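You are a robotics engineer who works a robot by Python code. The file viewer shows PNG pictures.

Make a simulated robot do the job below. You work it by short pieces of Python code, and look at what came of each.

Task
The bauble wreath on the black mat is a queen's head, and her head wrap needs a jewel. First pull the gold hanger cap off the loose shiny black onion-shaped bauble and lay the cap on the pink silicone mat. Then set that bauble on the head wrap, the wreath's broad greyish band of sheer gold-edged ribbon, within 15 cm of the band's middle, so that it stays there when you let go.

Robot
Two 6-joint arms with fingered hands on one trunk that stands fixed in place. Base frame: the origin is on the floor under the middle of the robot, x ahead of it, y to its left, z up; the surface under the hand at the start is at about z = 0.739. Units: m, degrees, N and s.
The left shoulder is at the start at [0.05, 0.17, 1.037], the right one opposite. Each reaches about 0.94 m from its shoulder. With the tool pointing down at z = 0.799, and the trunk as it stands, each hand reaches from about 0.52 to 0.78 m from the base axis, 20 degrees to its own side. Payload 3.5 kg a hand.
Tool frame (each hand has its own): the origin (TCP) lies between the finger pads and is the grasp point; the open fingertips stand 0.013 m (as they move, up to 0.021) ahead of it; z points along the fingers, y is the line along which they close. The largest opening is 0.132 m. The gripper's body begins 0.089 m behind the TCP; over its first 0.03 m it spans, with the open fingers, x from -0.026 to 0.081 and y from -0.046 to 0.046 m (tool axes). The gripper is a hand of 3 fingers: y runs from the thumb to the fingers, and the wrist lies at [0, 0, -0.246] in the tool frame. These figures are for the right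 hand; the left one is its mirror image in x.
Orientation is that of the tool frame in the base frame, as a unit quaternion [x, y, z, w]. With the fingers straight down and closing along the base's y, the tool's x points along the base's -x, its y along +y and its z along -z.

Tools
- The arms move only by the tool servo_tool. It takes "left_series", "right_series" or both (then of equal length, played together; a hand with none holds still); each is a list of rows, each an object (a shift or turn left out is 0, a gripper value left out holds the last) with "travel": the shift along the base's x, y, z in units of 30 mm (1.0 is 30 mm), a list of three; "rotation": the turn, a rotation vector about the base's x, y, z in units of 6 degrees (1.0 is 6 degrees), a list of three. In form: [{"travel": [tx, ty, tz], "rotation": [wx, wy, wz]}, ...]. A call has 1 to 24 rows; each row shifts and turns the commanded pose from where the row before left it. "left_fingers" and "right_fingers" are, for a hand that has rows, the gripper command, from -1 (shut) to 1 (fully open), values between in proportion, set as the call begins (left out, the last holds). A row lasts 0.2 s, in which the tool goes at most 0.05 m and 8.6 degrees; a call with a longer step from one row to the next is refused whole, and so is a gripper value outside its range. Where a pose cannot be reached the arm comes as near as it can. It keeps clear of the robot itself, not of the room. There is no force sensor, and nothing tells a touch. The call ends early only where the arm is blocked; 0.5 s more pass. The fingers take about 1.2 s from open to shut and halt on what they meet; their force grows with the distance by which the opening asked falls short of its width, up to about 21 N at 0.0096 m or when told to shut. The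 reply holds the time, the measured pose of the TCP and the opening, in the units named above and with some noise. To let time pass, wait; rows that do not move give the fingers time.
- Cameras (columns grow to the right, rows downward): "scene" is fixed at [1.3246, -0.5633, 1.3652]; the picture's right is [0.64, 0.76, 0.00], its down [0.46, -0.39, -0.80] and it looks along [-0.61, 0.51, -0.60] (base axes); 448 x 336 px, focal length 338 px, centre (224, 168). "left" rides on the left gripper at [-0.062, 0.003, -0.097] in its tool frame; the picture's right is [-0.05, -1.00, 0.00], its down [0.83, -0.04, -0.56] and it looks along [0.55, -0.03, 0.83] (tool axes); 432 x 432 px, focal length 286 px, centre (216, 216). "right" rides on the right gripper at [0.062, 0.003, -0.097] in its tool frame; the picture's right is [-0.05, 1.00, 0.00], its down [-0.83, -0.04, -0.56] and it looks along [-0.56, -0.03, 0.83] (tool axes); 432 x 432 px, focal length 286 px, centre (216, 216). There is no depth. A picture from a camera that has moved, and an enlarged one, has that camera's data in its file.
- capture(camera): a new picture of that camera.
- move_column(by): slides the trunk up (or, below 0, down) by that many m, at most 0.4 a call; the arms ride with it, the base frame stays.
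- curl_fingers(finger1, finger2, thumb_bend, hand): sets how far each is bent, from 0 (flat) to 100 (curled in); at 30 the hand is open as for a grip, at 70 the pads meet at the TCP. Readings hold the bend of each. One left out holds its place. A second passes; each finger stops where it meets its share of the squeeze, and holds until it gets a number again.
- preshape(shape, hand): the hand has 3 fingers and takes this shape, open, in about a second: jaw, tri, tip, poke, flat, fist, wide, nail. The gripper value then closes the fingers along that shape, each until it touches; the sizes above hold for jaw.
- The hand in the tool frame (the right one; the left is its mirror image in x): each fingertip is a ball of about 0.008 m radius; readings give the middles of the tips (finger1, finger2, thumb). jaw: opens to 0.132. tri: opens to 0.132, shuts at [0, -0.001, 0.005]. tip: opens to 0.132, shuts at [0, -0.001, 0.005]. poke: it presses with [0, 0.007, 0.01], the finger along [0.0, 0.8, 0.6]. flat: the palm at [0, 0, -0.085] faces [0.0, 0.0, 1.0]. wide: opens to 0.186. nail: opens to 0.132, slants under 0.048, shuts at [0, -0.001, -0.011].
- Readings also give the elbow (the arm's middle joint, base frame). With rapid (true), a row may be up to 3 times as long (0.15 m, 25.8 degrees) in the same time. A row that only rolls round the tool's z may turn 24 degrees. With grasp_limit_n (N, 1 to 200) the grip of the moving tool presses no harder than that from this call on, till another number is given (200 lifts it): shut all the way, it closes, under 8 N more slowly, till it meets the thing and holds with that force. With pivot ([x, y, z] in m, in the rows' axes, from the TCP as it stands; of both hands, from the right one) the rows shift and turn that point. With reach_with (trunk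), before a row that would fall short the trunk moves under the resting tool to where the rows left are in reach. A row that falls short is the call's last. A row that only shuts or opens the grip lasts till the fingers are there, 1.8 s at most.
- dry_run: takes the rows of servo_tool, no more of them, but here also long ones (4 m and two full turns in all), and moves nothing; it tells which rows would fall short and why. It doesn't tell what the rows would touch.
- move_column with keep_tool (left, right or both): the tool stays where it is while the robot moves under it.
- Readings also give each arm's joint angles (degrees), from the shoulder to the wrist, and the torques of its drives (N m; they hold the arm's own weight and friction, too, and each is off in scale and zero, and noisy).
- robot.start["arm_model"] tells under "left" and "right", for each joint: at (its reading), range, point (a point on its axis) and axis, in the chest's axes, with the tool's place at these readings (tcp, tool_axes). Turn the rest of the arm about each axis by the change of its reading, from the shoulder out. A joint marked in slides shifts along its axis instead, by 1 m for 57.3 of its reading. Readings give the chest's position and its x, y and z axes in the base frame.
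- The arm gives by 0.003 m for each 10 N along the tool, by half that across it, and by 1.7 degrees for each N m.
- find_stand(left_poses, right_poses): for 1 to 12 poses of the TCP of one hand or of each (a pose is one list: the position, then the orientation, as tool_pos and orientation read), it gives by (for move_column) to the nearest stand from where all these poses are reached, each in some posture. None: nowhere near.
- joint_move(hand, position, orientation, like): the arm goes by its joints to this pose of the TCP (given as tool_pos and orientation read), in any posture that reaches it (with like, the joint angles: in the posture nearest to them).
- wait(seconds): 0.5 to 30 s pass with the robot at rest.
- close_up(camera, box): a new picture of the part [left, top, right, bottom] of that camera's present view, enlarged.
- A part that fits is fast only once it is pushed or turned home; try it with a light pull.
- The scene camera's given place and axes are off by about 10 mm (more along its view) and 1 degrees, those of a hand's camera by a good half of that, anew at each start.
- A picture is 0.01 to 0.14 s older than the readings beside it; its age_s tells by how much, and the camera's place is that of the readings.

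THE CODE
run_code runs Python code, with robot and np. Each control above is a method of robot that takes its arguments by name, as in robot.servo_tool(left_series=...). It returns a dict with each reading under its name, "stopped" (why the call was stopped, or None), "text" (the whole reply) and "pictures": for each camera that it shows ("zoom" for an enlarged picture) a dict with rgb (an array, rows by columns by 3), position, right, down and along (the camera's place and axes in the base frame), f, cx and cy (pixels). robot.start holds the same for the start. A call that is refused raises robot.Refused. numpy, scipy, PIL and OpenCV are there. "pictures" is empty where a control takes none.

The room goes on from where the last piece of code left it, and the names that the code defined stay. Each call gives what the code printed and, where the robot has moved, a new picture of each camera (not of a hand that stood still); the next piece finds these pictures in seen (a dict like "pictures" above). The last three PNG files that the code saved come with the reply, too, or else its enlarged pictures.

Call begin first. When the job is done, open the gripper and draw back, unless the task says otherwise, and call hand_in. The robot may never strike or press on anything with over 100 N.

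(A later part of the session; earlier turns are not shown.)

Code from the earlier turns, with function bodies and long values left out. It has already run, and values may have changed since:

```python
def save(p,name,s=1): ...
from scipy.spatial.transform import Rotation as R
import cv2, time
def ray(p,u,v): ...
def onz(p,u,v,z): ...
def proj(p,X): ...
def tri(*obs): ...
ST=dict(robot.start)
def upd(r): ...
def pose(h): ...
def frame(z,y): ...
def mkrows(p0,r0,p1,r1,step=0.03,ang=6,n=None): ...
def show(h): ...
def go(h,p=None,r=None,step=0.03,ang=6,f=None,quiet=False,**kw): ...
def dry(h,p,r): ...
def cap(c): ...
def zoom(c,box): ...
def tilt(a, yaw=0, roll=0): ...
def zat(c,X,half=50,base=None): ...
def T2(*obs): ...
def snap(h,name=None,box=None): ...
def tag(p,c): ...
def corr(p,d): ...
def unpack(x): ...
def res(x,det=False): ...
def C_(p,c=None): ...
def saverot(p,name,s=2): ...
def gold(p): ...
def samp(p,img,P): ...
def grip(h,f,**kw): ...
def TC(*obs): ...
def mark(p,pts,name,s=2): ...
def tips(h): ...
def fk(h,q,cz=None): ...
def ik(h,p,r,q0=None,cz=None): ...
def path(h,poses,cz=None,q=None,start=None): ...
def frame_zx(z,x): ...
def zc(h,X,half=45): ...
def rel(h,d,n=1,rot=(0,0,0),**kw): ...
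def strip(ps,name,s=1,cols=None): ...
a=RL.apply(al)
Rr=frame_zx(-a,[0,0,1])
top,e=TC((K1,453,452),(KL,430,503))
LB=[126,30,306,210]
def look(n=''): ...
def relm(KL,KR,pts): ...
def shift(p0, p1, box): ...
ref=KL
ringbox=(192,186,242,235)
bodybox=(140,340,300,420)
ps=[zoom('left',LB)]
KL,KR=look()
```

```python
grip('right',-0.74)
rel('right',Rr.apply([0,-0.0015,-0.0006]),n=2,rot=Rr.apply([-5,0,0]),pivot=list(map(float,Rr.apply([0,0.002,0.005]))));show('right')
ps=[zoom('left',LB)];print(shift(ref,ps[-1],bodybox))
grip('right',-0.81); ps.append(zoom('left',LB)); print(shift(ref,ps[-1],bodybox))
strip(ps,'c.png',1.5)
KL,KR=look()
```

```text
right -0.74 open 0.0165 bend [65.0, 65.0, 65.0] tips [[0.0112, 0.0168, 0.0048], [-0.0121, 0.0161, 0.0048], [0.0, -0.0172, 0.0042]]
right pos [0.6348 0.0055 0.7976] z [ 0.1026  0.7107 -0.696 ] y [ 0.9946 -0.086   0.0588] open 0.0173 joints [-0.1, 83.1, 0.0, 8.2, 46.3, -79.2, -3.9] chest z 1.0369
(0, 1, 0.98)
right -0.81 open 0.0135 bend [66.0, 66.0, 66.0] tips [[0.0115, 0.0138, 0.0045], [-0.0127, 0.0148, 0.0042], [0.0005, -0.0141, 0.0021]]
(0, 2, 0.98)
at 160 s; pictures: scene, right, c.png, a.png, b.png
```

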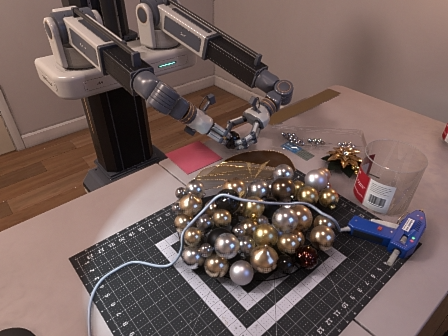

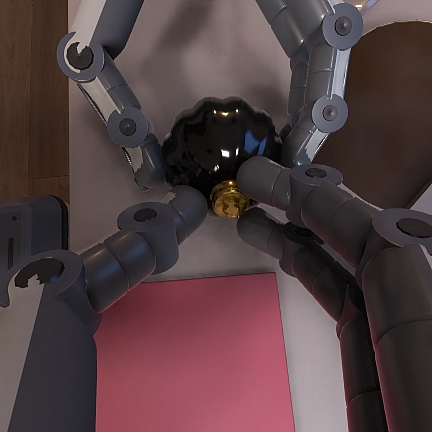

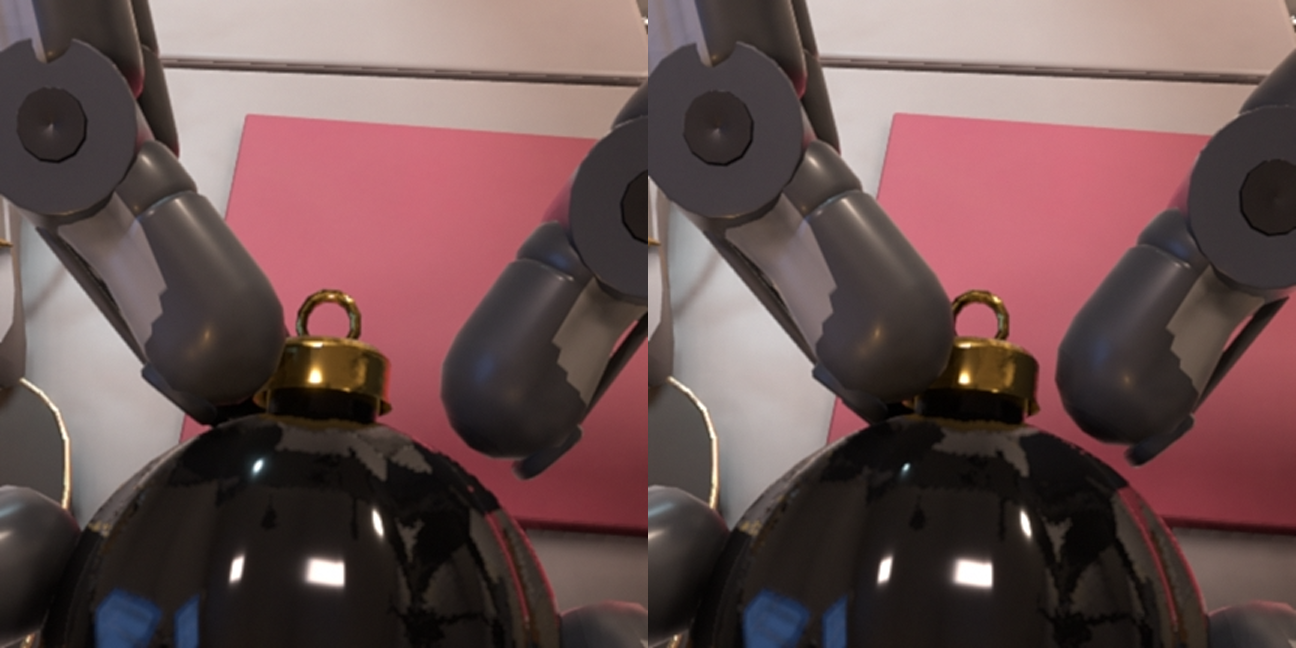

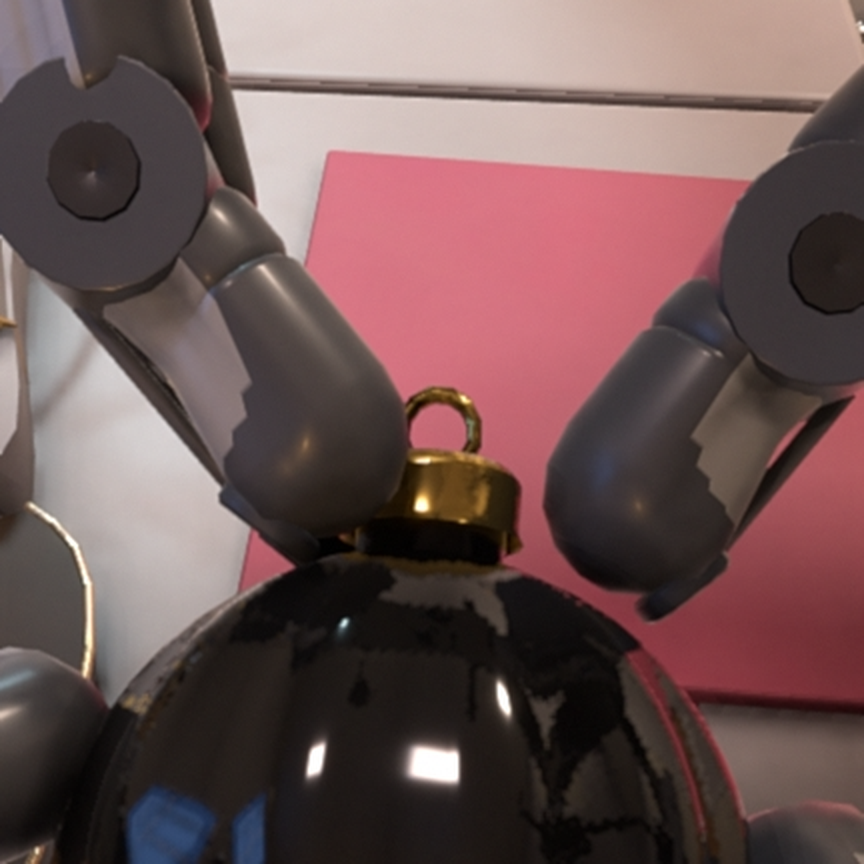

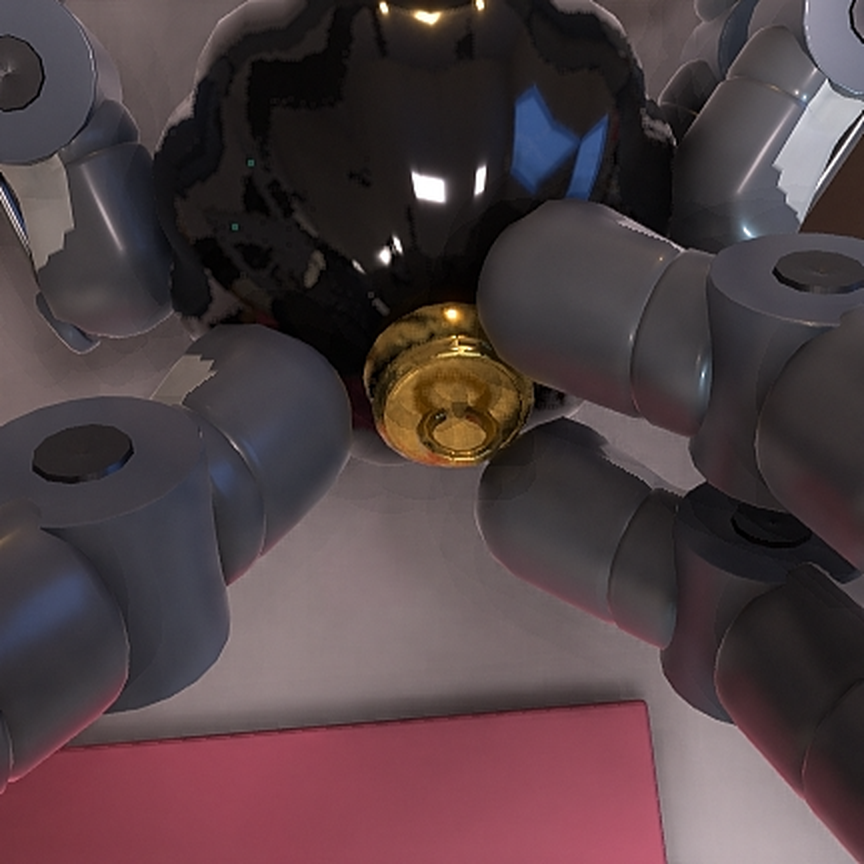

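```python
ps=[]
for f in (-0.87,-0.93):
    grip('right',f); ps.append(zoom('left',LB)); s=shift(ref,ps[-1],bodybox);print(s,ST['left_opening'])
    if abs(s[1])>7 or abs(s[0])>8: break
strip(ps,'c.png',1.5)
KL,KR=look()
```

```text
right -0.87 open 0.0095 bend [68.0, 69.0, 67.0] tips [[0.0122, 0.0122, 0.0051], [-0.0121, 0.011, 0.0055], [0.0008, -0.0118, 0.0034]]
(1, 3, 0.98) 0.0507
right -0.93 open 0.0094 bend [68.0, 70.0, 68.0] tips [[0.0118, 0.011, 0.0035], [-0.013, 0.009, 0.0041], [0.0003, -0.0117, 0.0032]]
(1, 4, 0.95) 0.0504
at 161 s; pictures: scene, right, c.png, a.png, b.png
```

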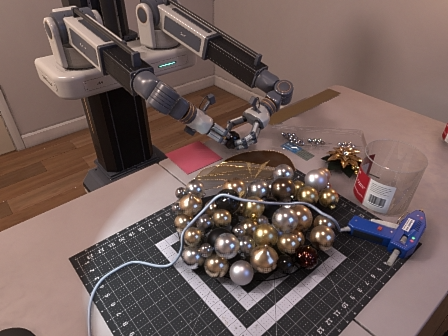

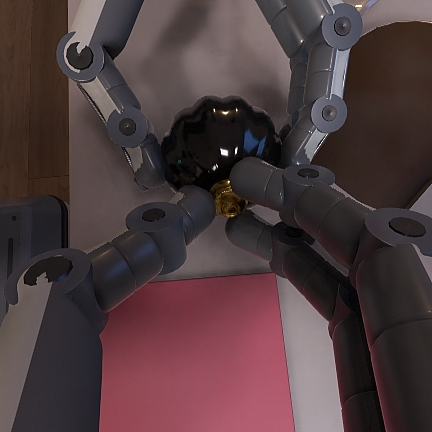

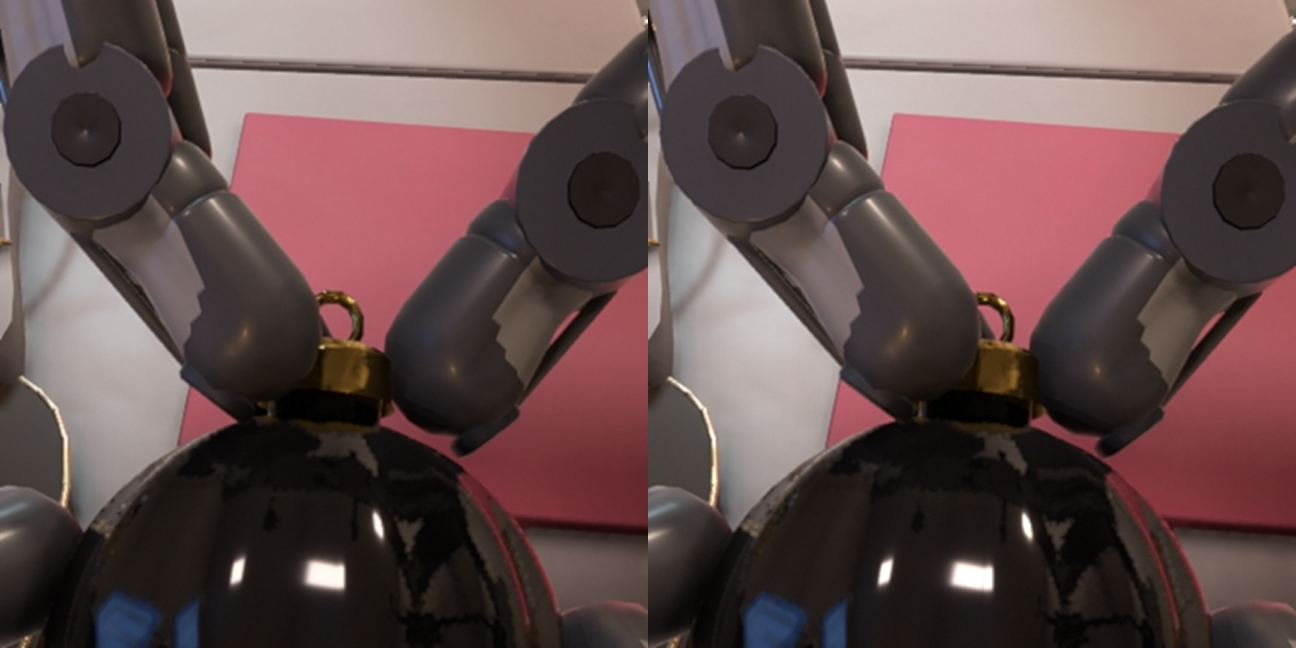

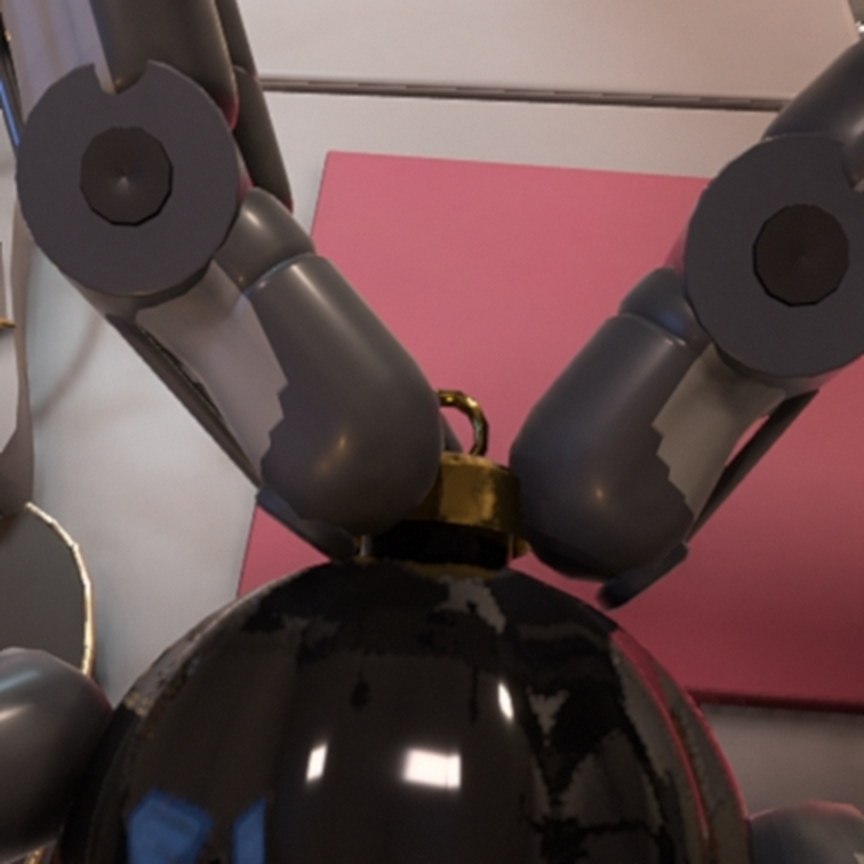

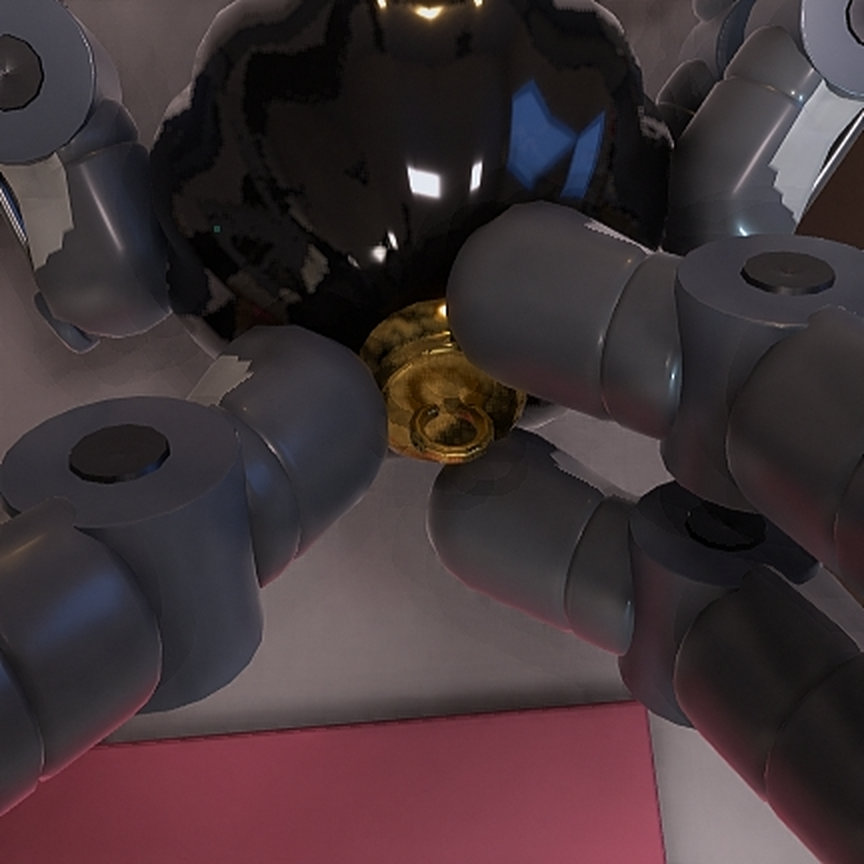

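```python
ps=[]
for i in range(3):
    rel('right',a*0.0015); ps.append(zoom('left',LB)); s=shift(ref,ps[-1],bodybox)
    print(s,ST['left_opening'],ST['right_opening'],ST['right_fingertips'],ST['right_tool_pos'],ST['left_tool_pos'])
    if abs(s[1])>12 or abs(s[0])>12: break
strip(ps,'c.png',1.2)
KL,KR=look()
```

```text
(1, 3, 0.94) 0.0504 0.0094 [[0.0118, 0.011, 0.0035], [-0.013, 0.009, 0.0041], [0.0003, -0.0117, 0.0032]] [0.6354, 0.0049, 0.7983] [0.6393, 0.0397, 0.7732]
(1, 2, 0.94) 0.0504 0.0094 [[0.0118, 0.011, 0.0035], [-0.013, 0.009, 0.0041], [0.0003, -0.0117, 0.0032]] [0.6364, 0.0032, 0.7992] [0.6394, 0.0396, 0.7734]
(0, 4, 0.94) 0.0504 0.0065 [[0.0127, 0.0072, 0.0034], [-0.0123, 0.0061, 0.0042], [0.0004, -0.0084, 0.0023]] [0.6372, 0.0028, 0.8013] [0.6408, 0.04, 0.7724]
at 163 s; pictures: scene, right, c.png, a.png, b.png
```

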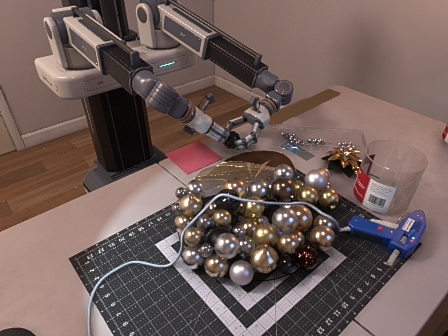

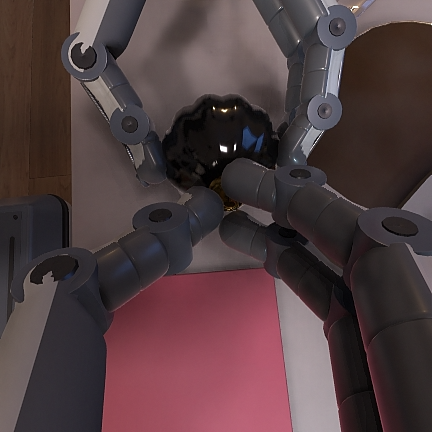

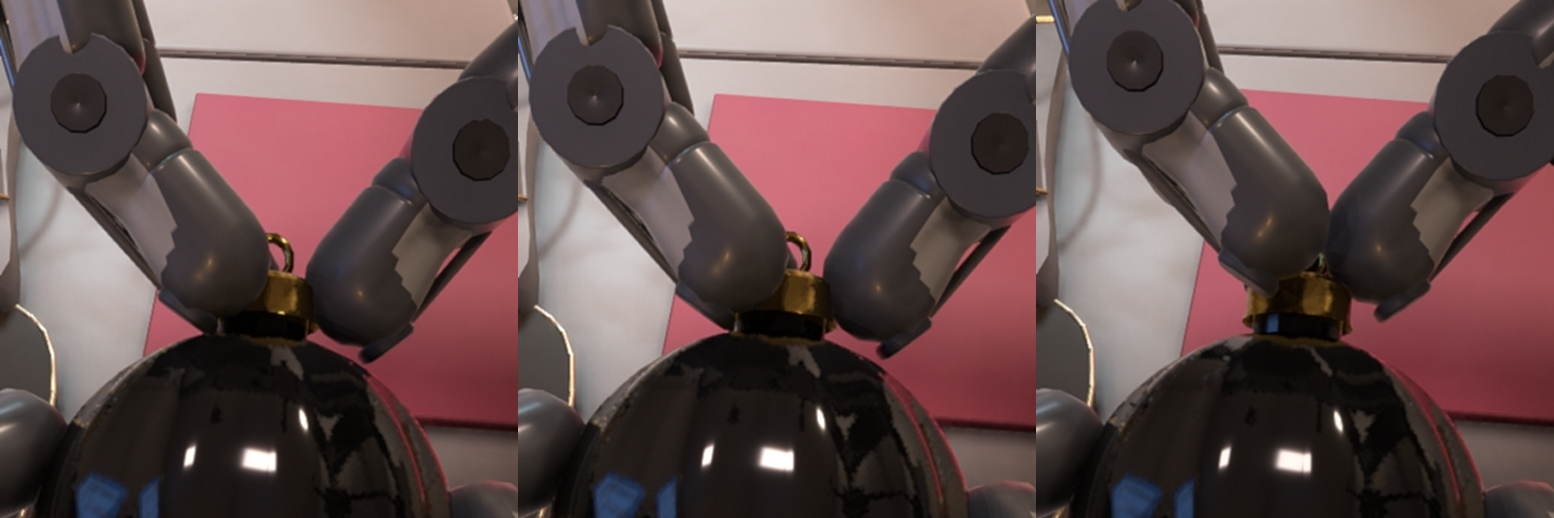

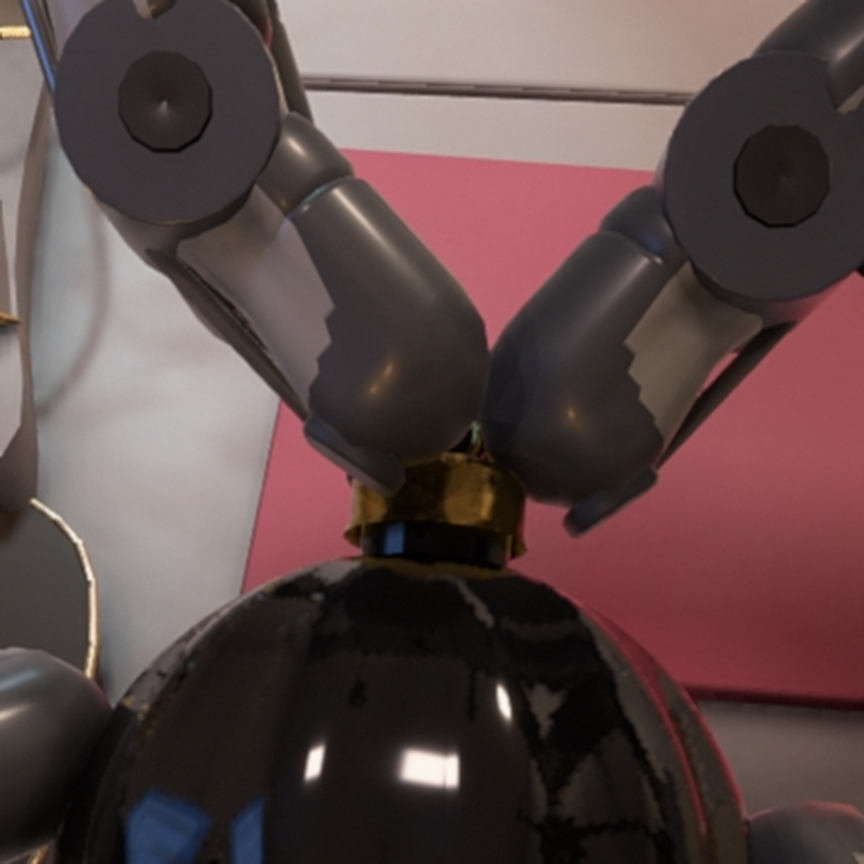

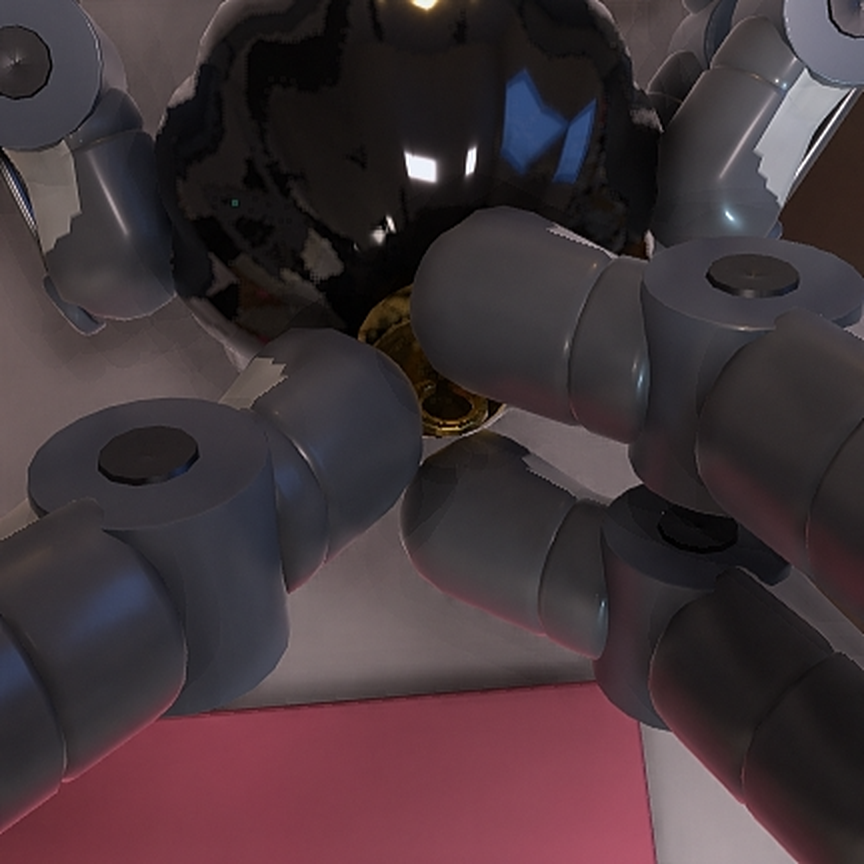

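```python
grip('right',-0.72)
grip('left',-1,grasp_limit_n=18)
pr,rr=pose('right')
rel('right',-a*0.0045,n=2,rot=rr.apply([-2,0,0]),pivot=list(map(float,rr.apply([0,0.012,0.005]))));show('right')
ps=[zoom('left',LB)];print(shift(ref,ps[-1],bodybox))
grip('right',-0.81); ps.append(zoom('left',LB)); print(shift(ref,ps[-1],bodybox))
strip(ps,'c.png',1.5)
KL,KR=look()
```

```text
right -0.72 open 0.0193 bend [64.0, 65.0, 64.0] tips [[0.0111, 0.0171, 0.0053], [-0.0122, 0.0169, 0.0053], [0.0002, -0.0194, 0.0038]]
left -1 open 0.0501 bend [55.0, 55.0, 55.0] tips [[-0.0119, 0.0326, 0.0047], [0.0121, 0.0321, 0.0041], [-0.0001, -0.0335, 0.0044]]
right pos [0.6354 0.0061 0.7967] z [ 0.1428  0.7076 -0.6921] y [ 0.9896 -0.1158  0.0859] open 0.0195 joints [-0.2, 82.9, 0.0, 7.6, 46.6, -76.7, -4.0] chest z 1.0369
(-2, 3, 0.92)
right -0.81 open 0.0114 bend [66.0, 66.0, 66.0] tips [[0.0118, 0.0142, 0.0061], [-0.0116, 0.0146, 0.0056], [0.0002, -0.0145, 0.0043]]
(-2, 4, 0.92)
at 167 s; pictures: scene, right, c.png, a.png, b.png
```

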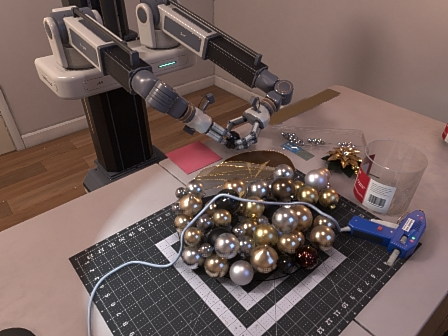

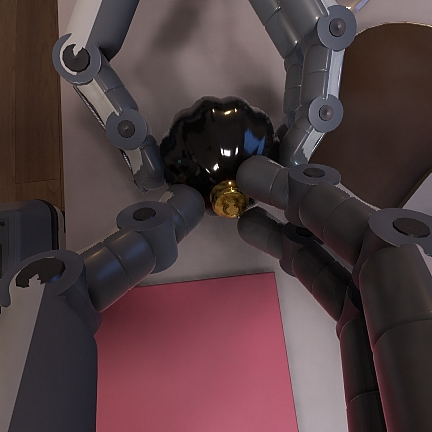

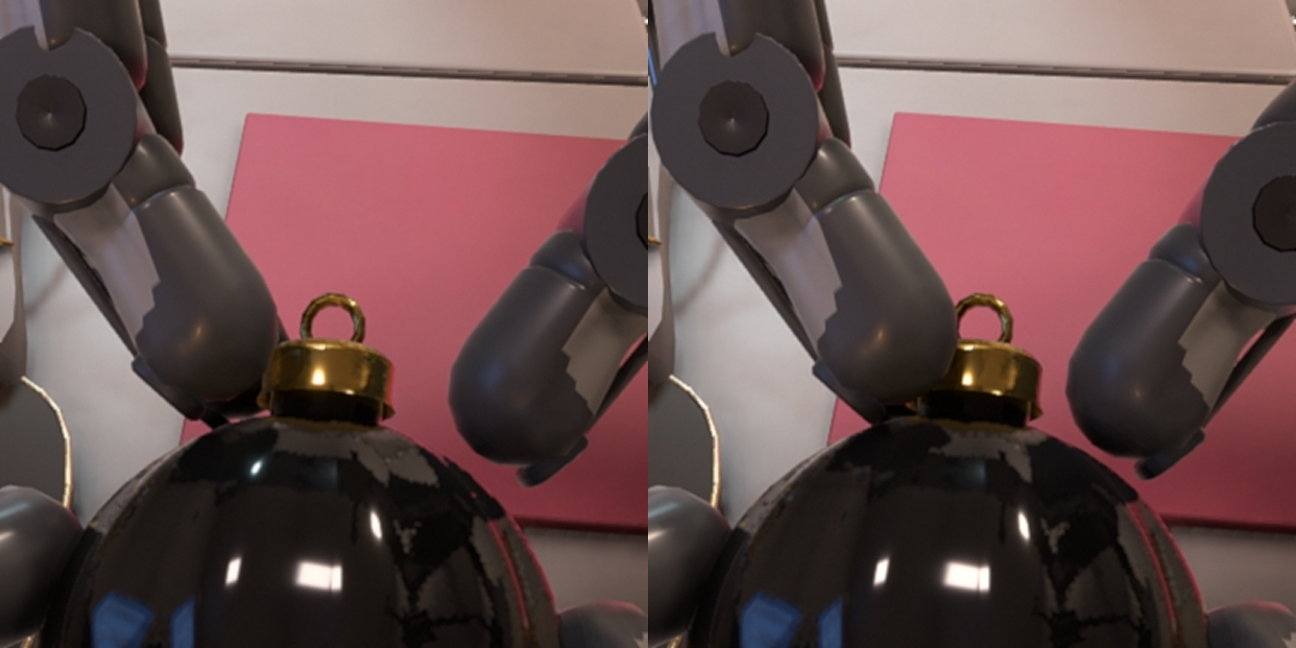

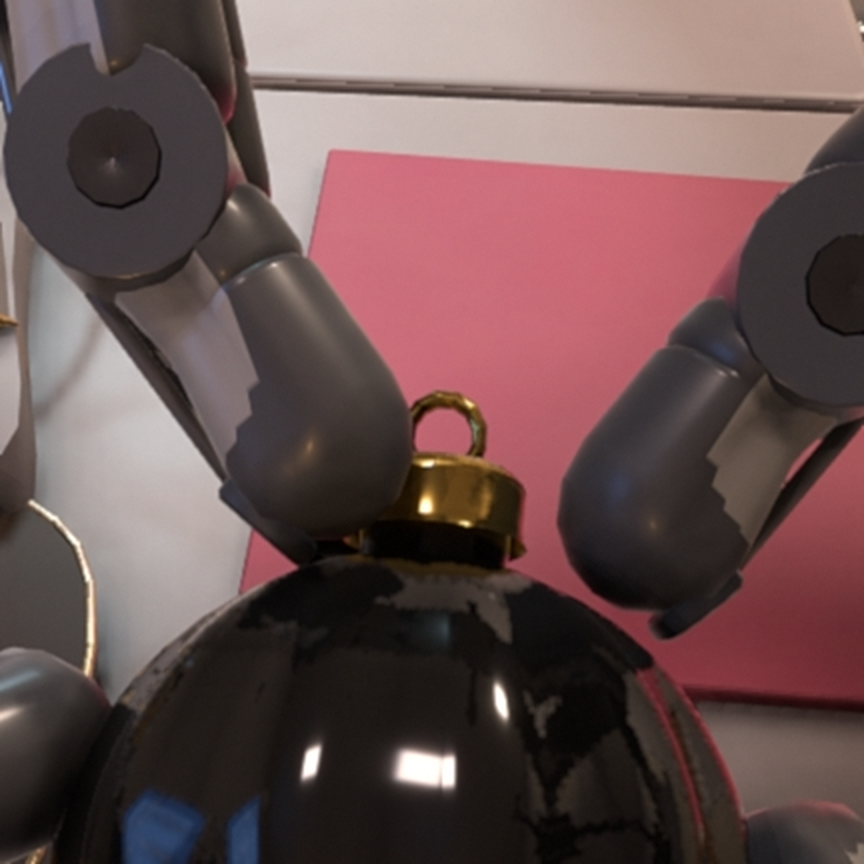

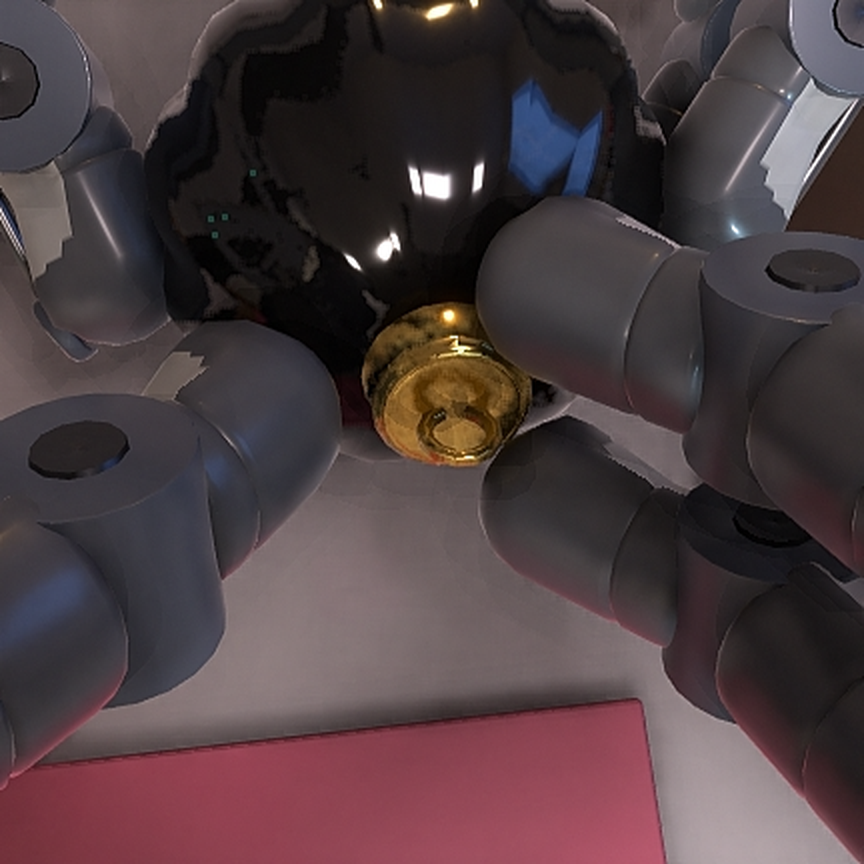

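```python
ref2=KL
ps=[]
for f in (-0.87,-0.93,-0.99):
    grip('right',f,grasp_limit_n=25); ps.append(zoom('left',LB)); s=shift(ref2,ps[-1],bodybox);print(s,ST['left_opening'],ST['right_joint torques'])
    if abs(s[1])>7 or abs(s[0])>8: break
strip(ps,'c.png',1.2)
KL,KR=look()
```

```text
right -0.87 open 0.011 bend [68.0, 69.0, 67.0] tips [[0.0126, 0.0116, 0.0049], [-0.0118, 0.0105, 0.0042], [-0.0008, -0.0112, 0.0025]]
(0, 0, 0.99) 0.05 [-1.33, 13.6, 0.05, -5.14, 0.54, -0.22, 0.05]
right -0.93 open 0.009 bend [69.0, 69.0, 68.0] tips [[0.0117, 0.0109, 0.0038], [-0.0118, 0.0098, 0.0042], [-0.0007, -0.0098, 0.0034]]
(0, 0, 1.0) 0.05 [-1.47, 13.78, 0.42, -4.95, 0.6, -0.17, 0.06]
right -0.99 open 0.006 bend [71.0, 72.0, 71.0] tips [[0.0118, 0.0072, 0.0034], [-0.0118, 0.0048, 0.0026], [0.0003, -0.0035, -0.0006]]
(-3, 3, 0.97) 0.0495 [-1.81, 12.59, 0.61, -2.35, 0.46, 0.11, 0.04]
at 168 s; pictures: scene, right, c.png, a.png, b.png
```

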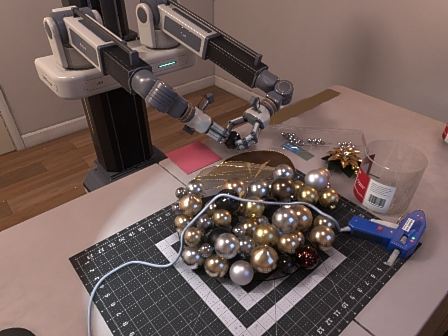

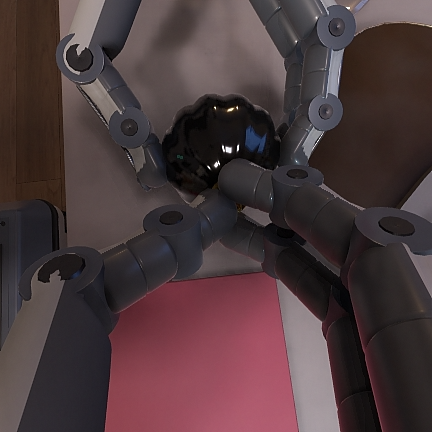

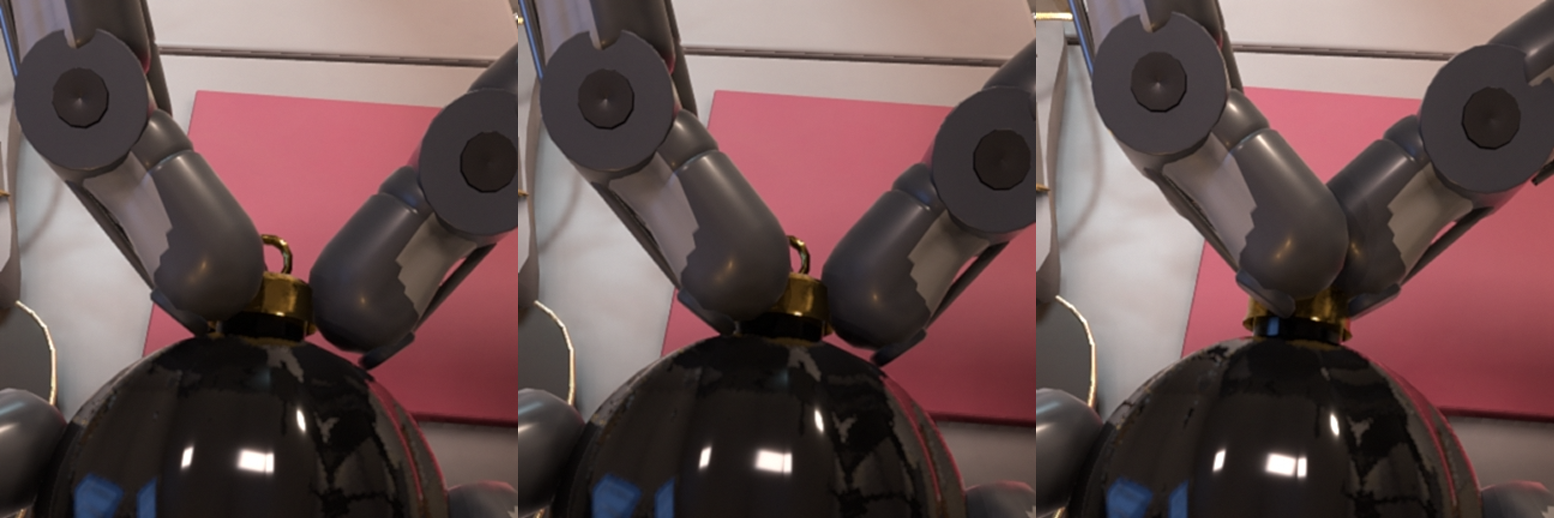

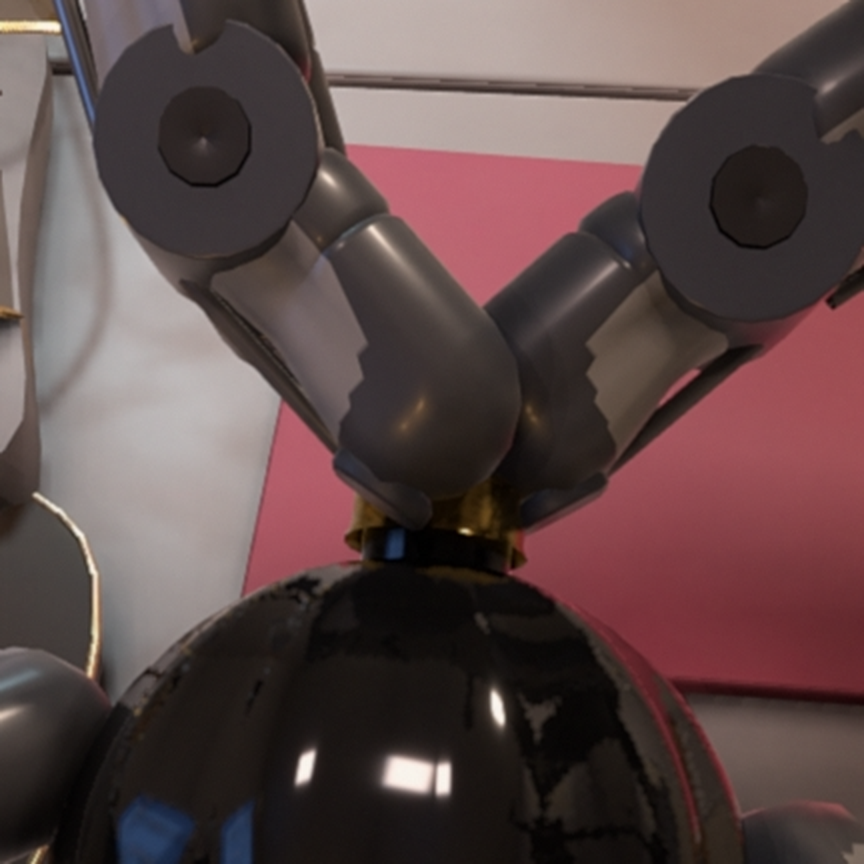

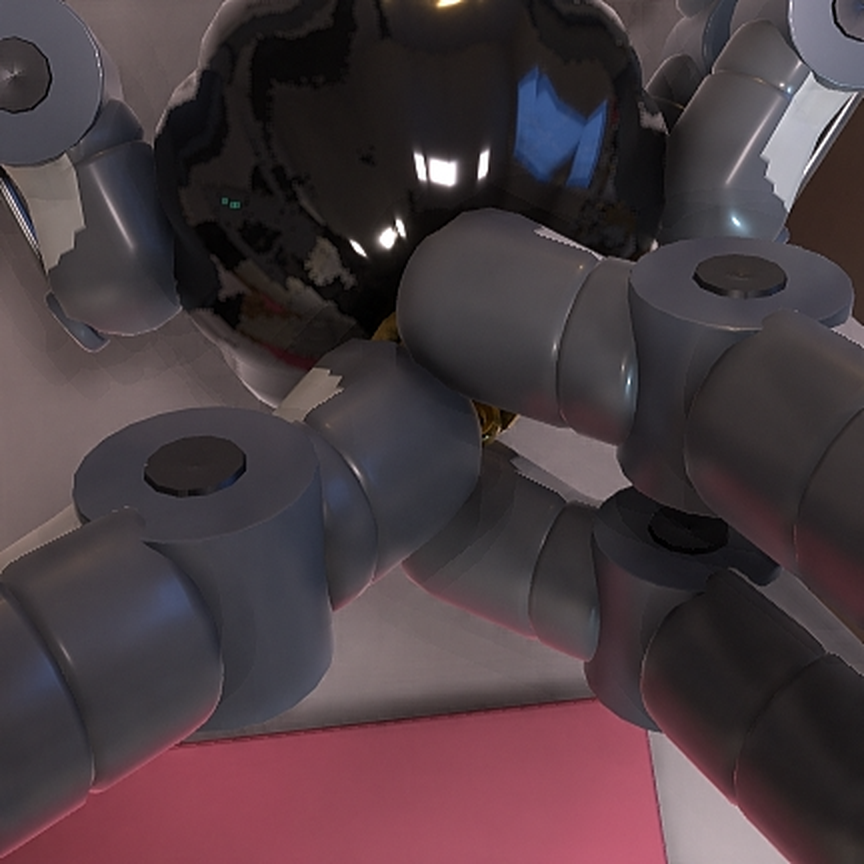

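```python
grip('right',-0.6)
rel('right',a*0.010,n=2);show('right')
print(shift(ref2,zoom('left',LB),bodybox))
ps=[]
LB2=[116,0,316,200]
grip('right',-0.87);ps.append(zoom('left',LB2))
grip('right',-0.6)
rel('right',a*0.012,n=2)
upd(robot.preshape(shape='nail',hand='right'))
grip('right',-0.6)
rel('right',-a*0.024,n=4);show('right')
ps.append(zoom('left',LB2))
strip(ps,'c.png',1.5)
```

```text
right -0.6 open 0.028 bend [62.0, 62.0, 61.0] tips [[0.0118, 0.0212, 0.0047], [-0.0119, 0.0223, 0.0046], [0.0002, -0.0222, 0.0046]]
right pos [ 0.6352 -0.0019  0.8043] z [ 0.1428  0.7076 -0.6921] y [ 0.9896 -0.1158  0.0859] open 0.0271 joints [0.6, 83.6, 0.0, 7.6, 46.5, -77.8, -4.0] chest z 1.0369
(-3, 2, 0.96)
right -0.87 open 0.0095 bend [67.0, 67.0, 67.0] tips [[0.0121, 0.0128, 0.0056], [-0.0117, 0.0124, 0.0052], [0.0002, -0.0136, 0.0042]]
right -0.6 open 0.025 bend [62.0, 62.0, 62.0] tips [[0.0117, 0.0206, 0.0057], [-0.0126, 0.0212, 0.0047], [-0.0006, -0.0223, 0.0038]]
right -0.6 open 0.0269 bend [68.0, 68.0, 50.0] tips [[0.0119, 0.0196, -0.0108], [-0.0116, 0.0202, -0.0109], [-0.0004, -0.0224, -0.0129]]
right pos [0.6349 0.0081 0.7971] z [ 0.1428  0.7076 -0.6921] y [ 0.9896 -0.1158  0.0859] open 0.0265 joints [-0.3, 82.8, 0.0, 7.7, 46.7, -76.5, -4.0] chest z 1.0369
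at 178 s; pictures: scene, right, c.png
```

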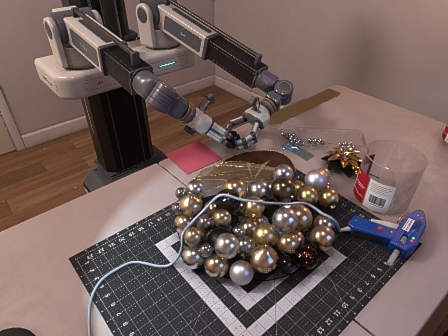

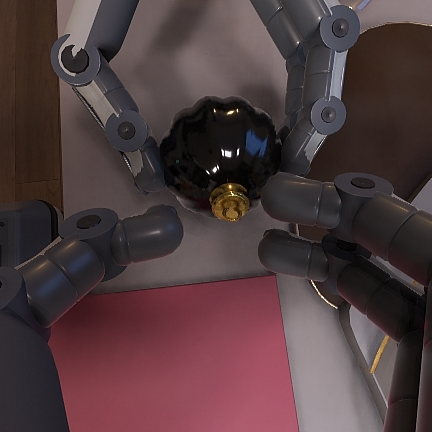

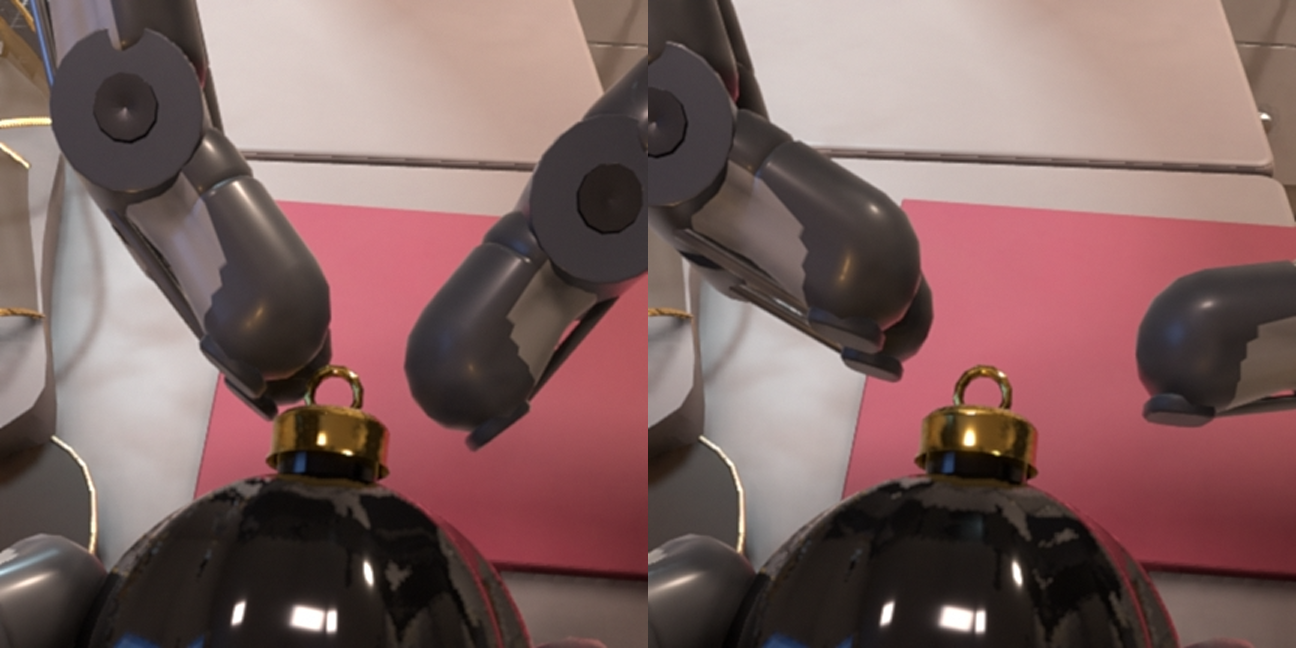

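```python
KL=tag(zoom('left',[76,70,356,350]),'left');save(KL,'a.png',2)
KR=tag(zoom('right',[126,80,326,280]),'right');save(KR,'b.png',2)
def side_pose(n,az,psi):
    n=n/np.linalg.norm(n)
    e1=np.array([1.,0,0]);e1-=n*(e1@n);e1/=np.linalg.norm(e1)
    e2=np.array([0,-1.,-1.]);e2-=n*(e2@n)+e1*(e2@e1);e2/=np.linalg.norm(e2)
    t=e1*np.cos(np.radians(az))+e2*np.sin(np.radians(az))
    m=np.array([-0.915,-0.403,0]);z=np.array([0,0,1.]);s,c=np.sin(np.radians(psi)),np.cos(np.radians(psi))
    nt=m*s+z*c;tt=z*s-m*c
    return R.from_matrix(np.c_[n,t,np.cross(n,t)]@np.c_[nt,tt,np.cross(nt,tt)].T)
for az in (20,30,40):
    Rs=side_pose(-a,az,70);print(az,np.round(Rs.as_matrix().T,2))
    print(np.round(path('right',[(top+a*0.07,pose('right')[1]),(top+a*0.06+Rs.apply([0,0,-0.02]),Rs),(top,Rs)]),0)[[5,7,9,11,17]])
```

```text
20 [[ 0.41 -0.43  0.8 ]
 [-0.19 -0.9  -0.38]
 [ 0.89  0.01 -0.46]]
[[  5.  88.   0.   8.  46. -83.  -4.]
 [  4.  83.   0.   2.  54. -58.  16.]
 [ -6.  79.   0.  -2.  45. -25.  50.]
 [-21.  78.   0.  -2. -49. -25. 171.]
 [-26.  72.   0.   1. -63. -25. 189.]]
30 [[ 0.46 -0.49  0.75]
 [-0.35 -0.87 -0.35]
 [ 0.82 -0.1  -0.56]]
[[  5.  88.   0.   8.  46. -83.  -4.]
 [  2.  84.   0.   2.  50. -56.  22.]
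 [ -9.  82.   0.  -1.  23. -27.  75.]
 [-24.  83.   0.  -1. -42. -39. 168.]
 [-28.  77.   0.   2. -50. -38. 180.]]
40 [[ 0.48 -0.54  0.69]
 [-0.49 -0.82 -0.3 ]
 [ 0.73 -0.19 -0.66]]
[[  5.  88.   0.   8.  46. -83.  -4.]
 [  1.  85.   0.   2.  45. -55.  28.]
 [-12.  84.   0.  -1.   7. -32.  95.]
 [-25.  87.   0.   1. -38. -52. 168.]
 [-29.  80.   0.   3. -43. -50. 177.]]
at 178 s; pictures: a.png, b.png
```

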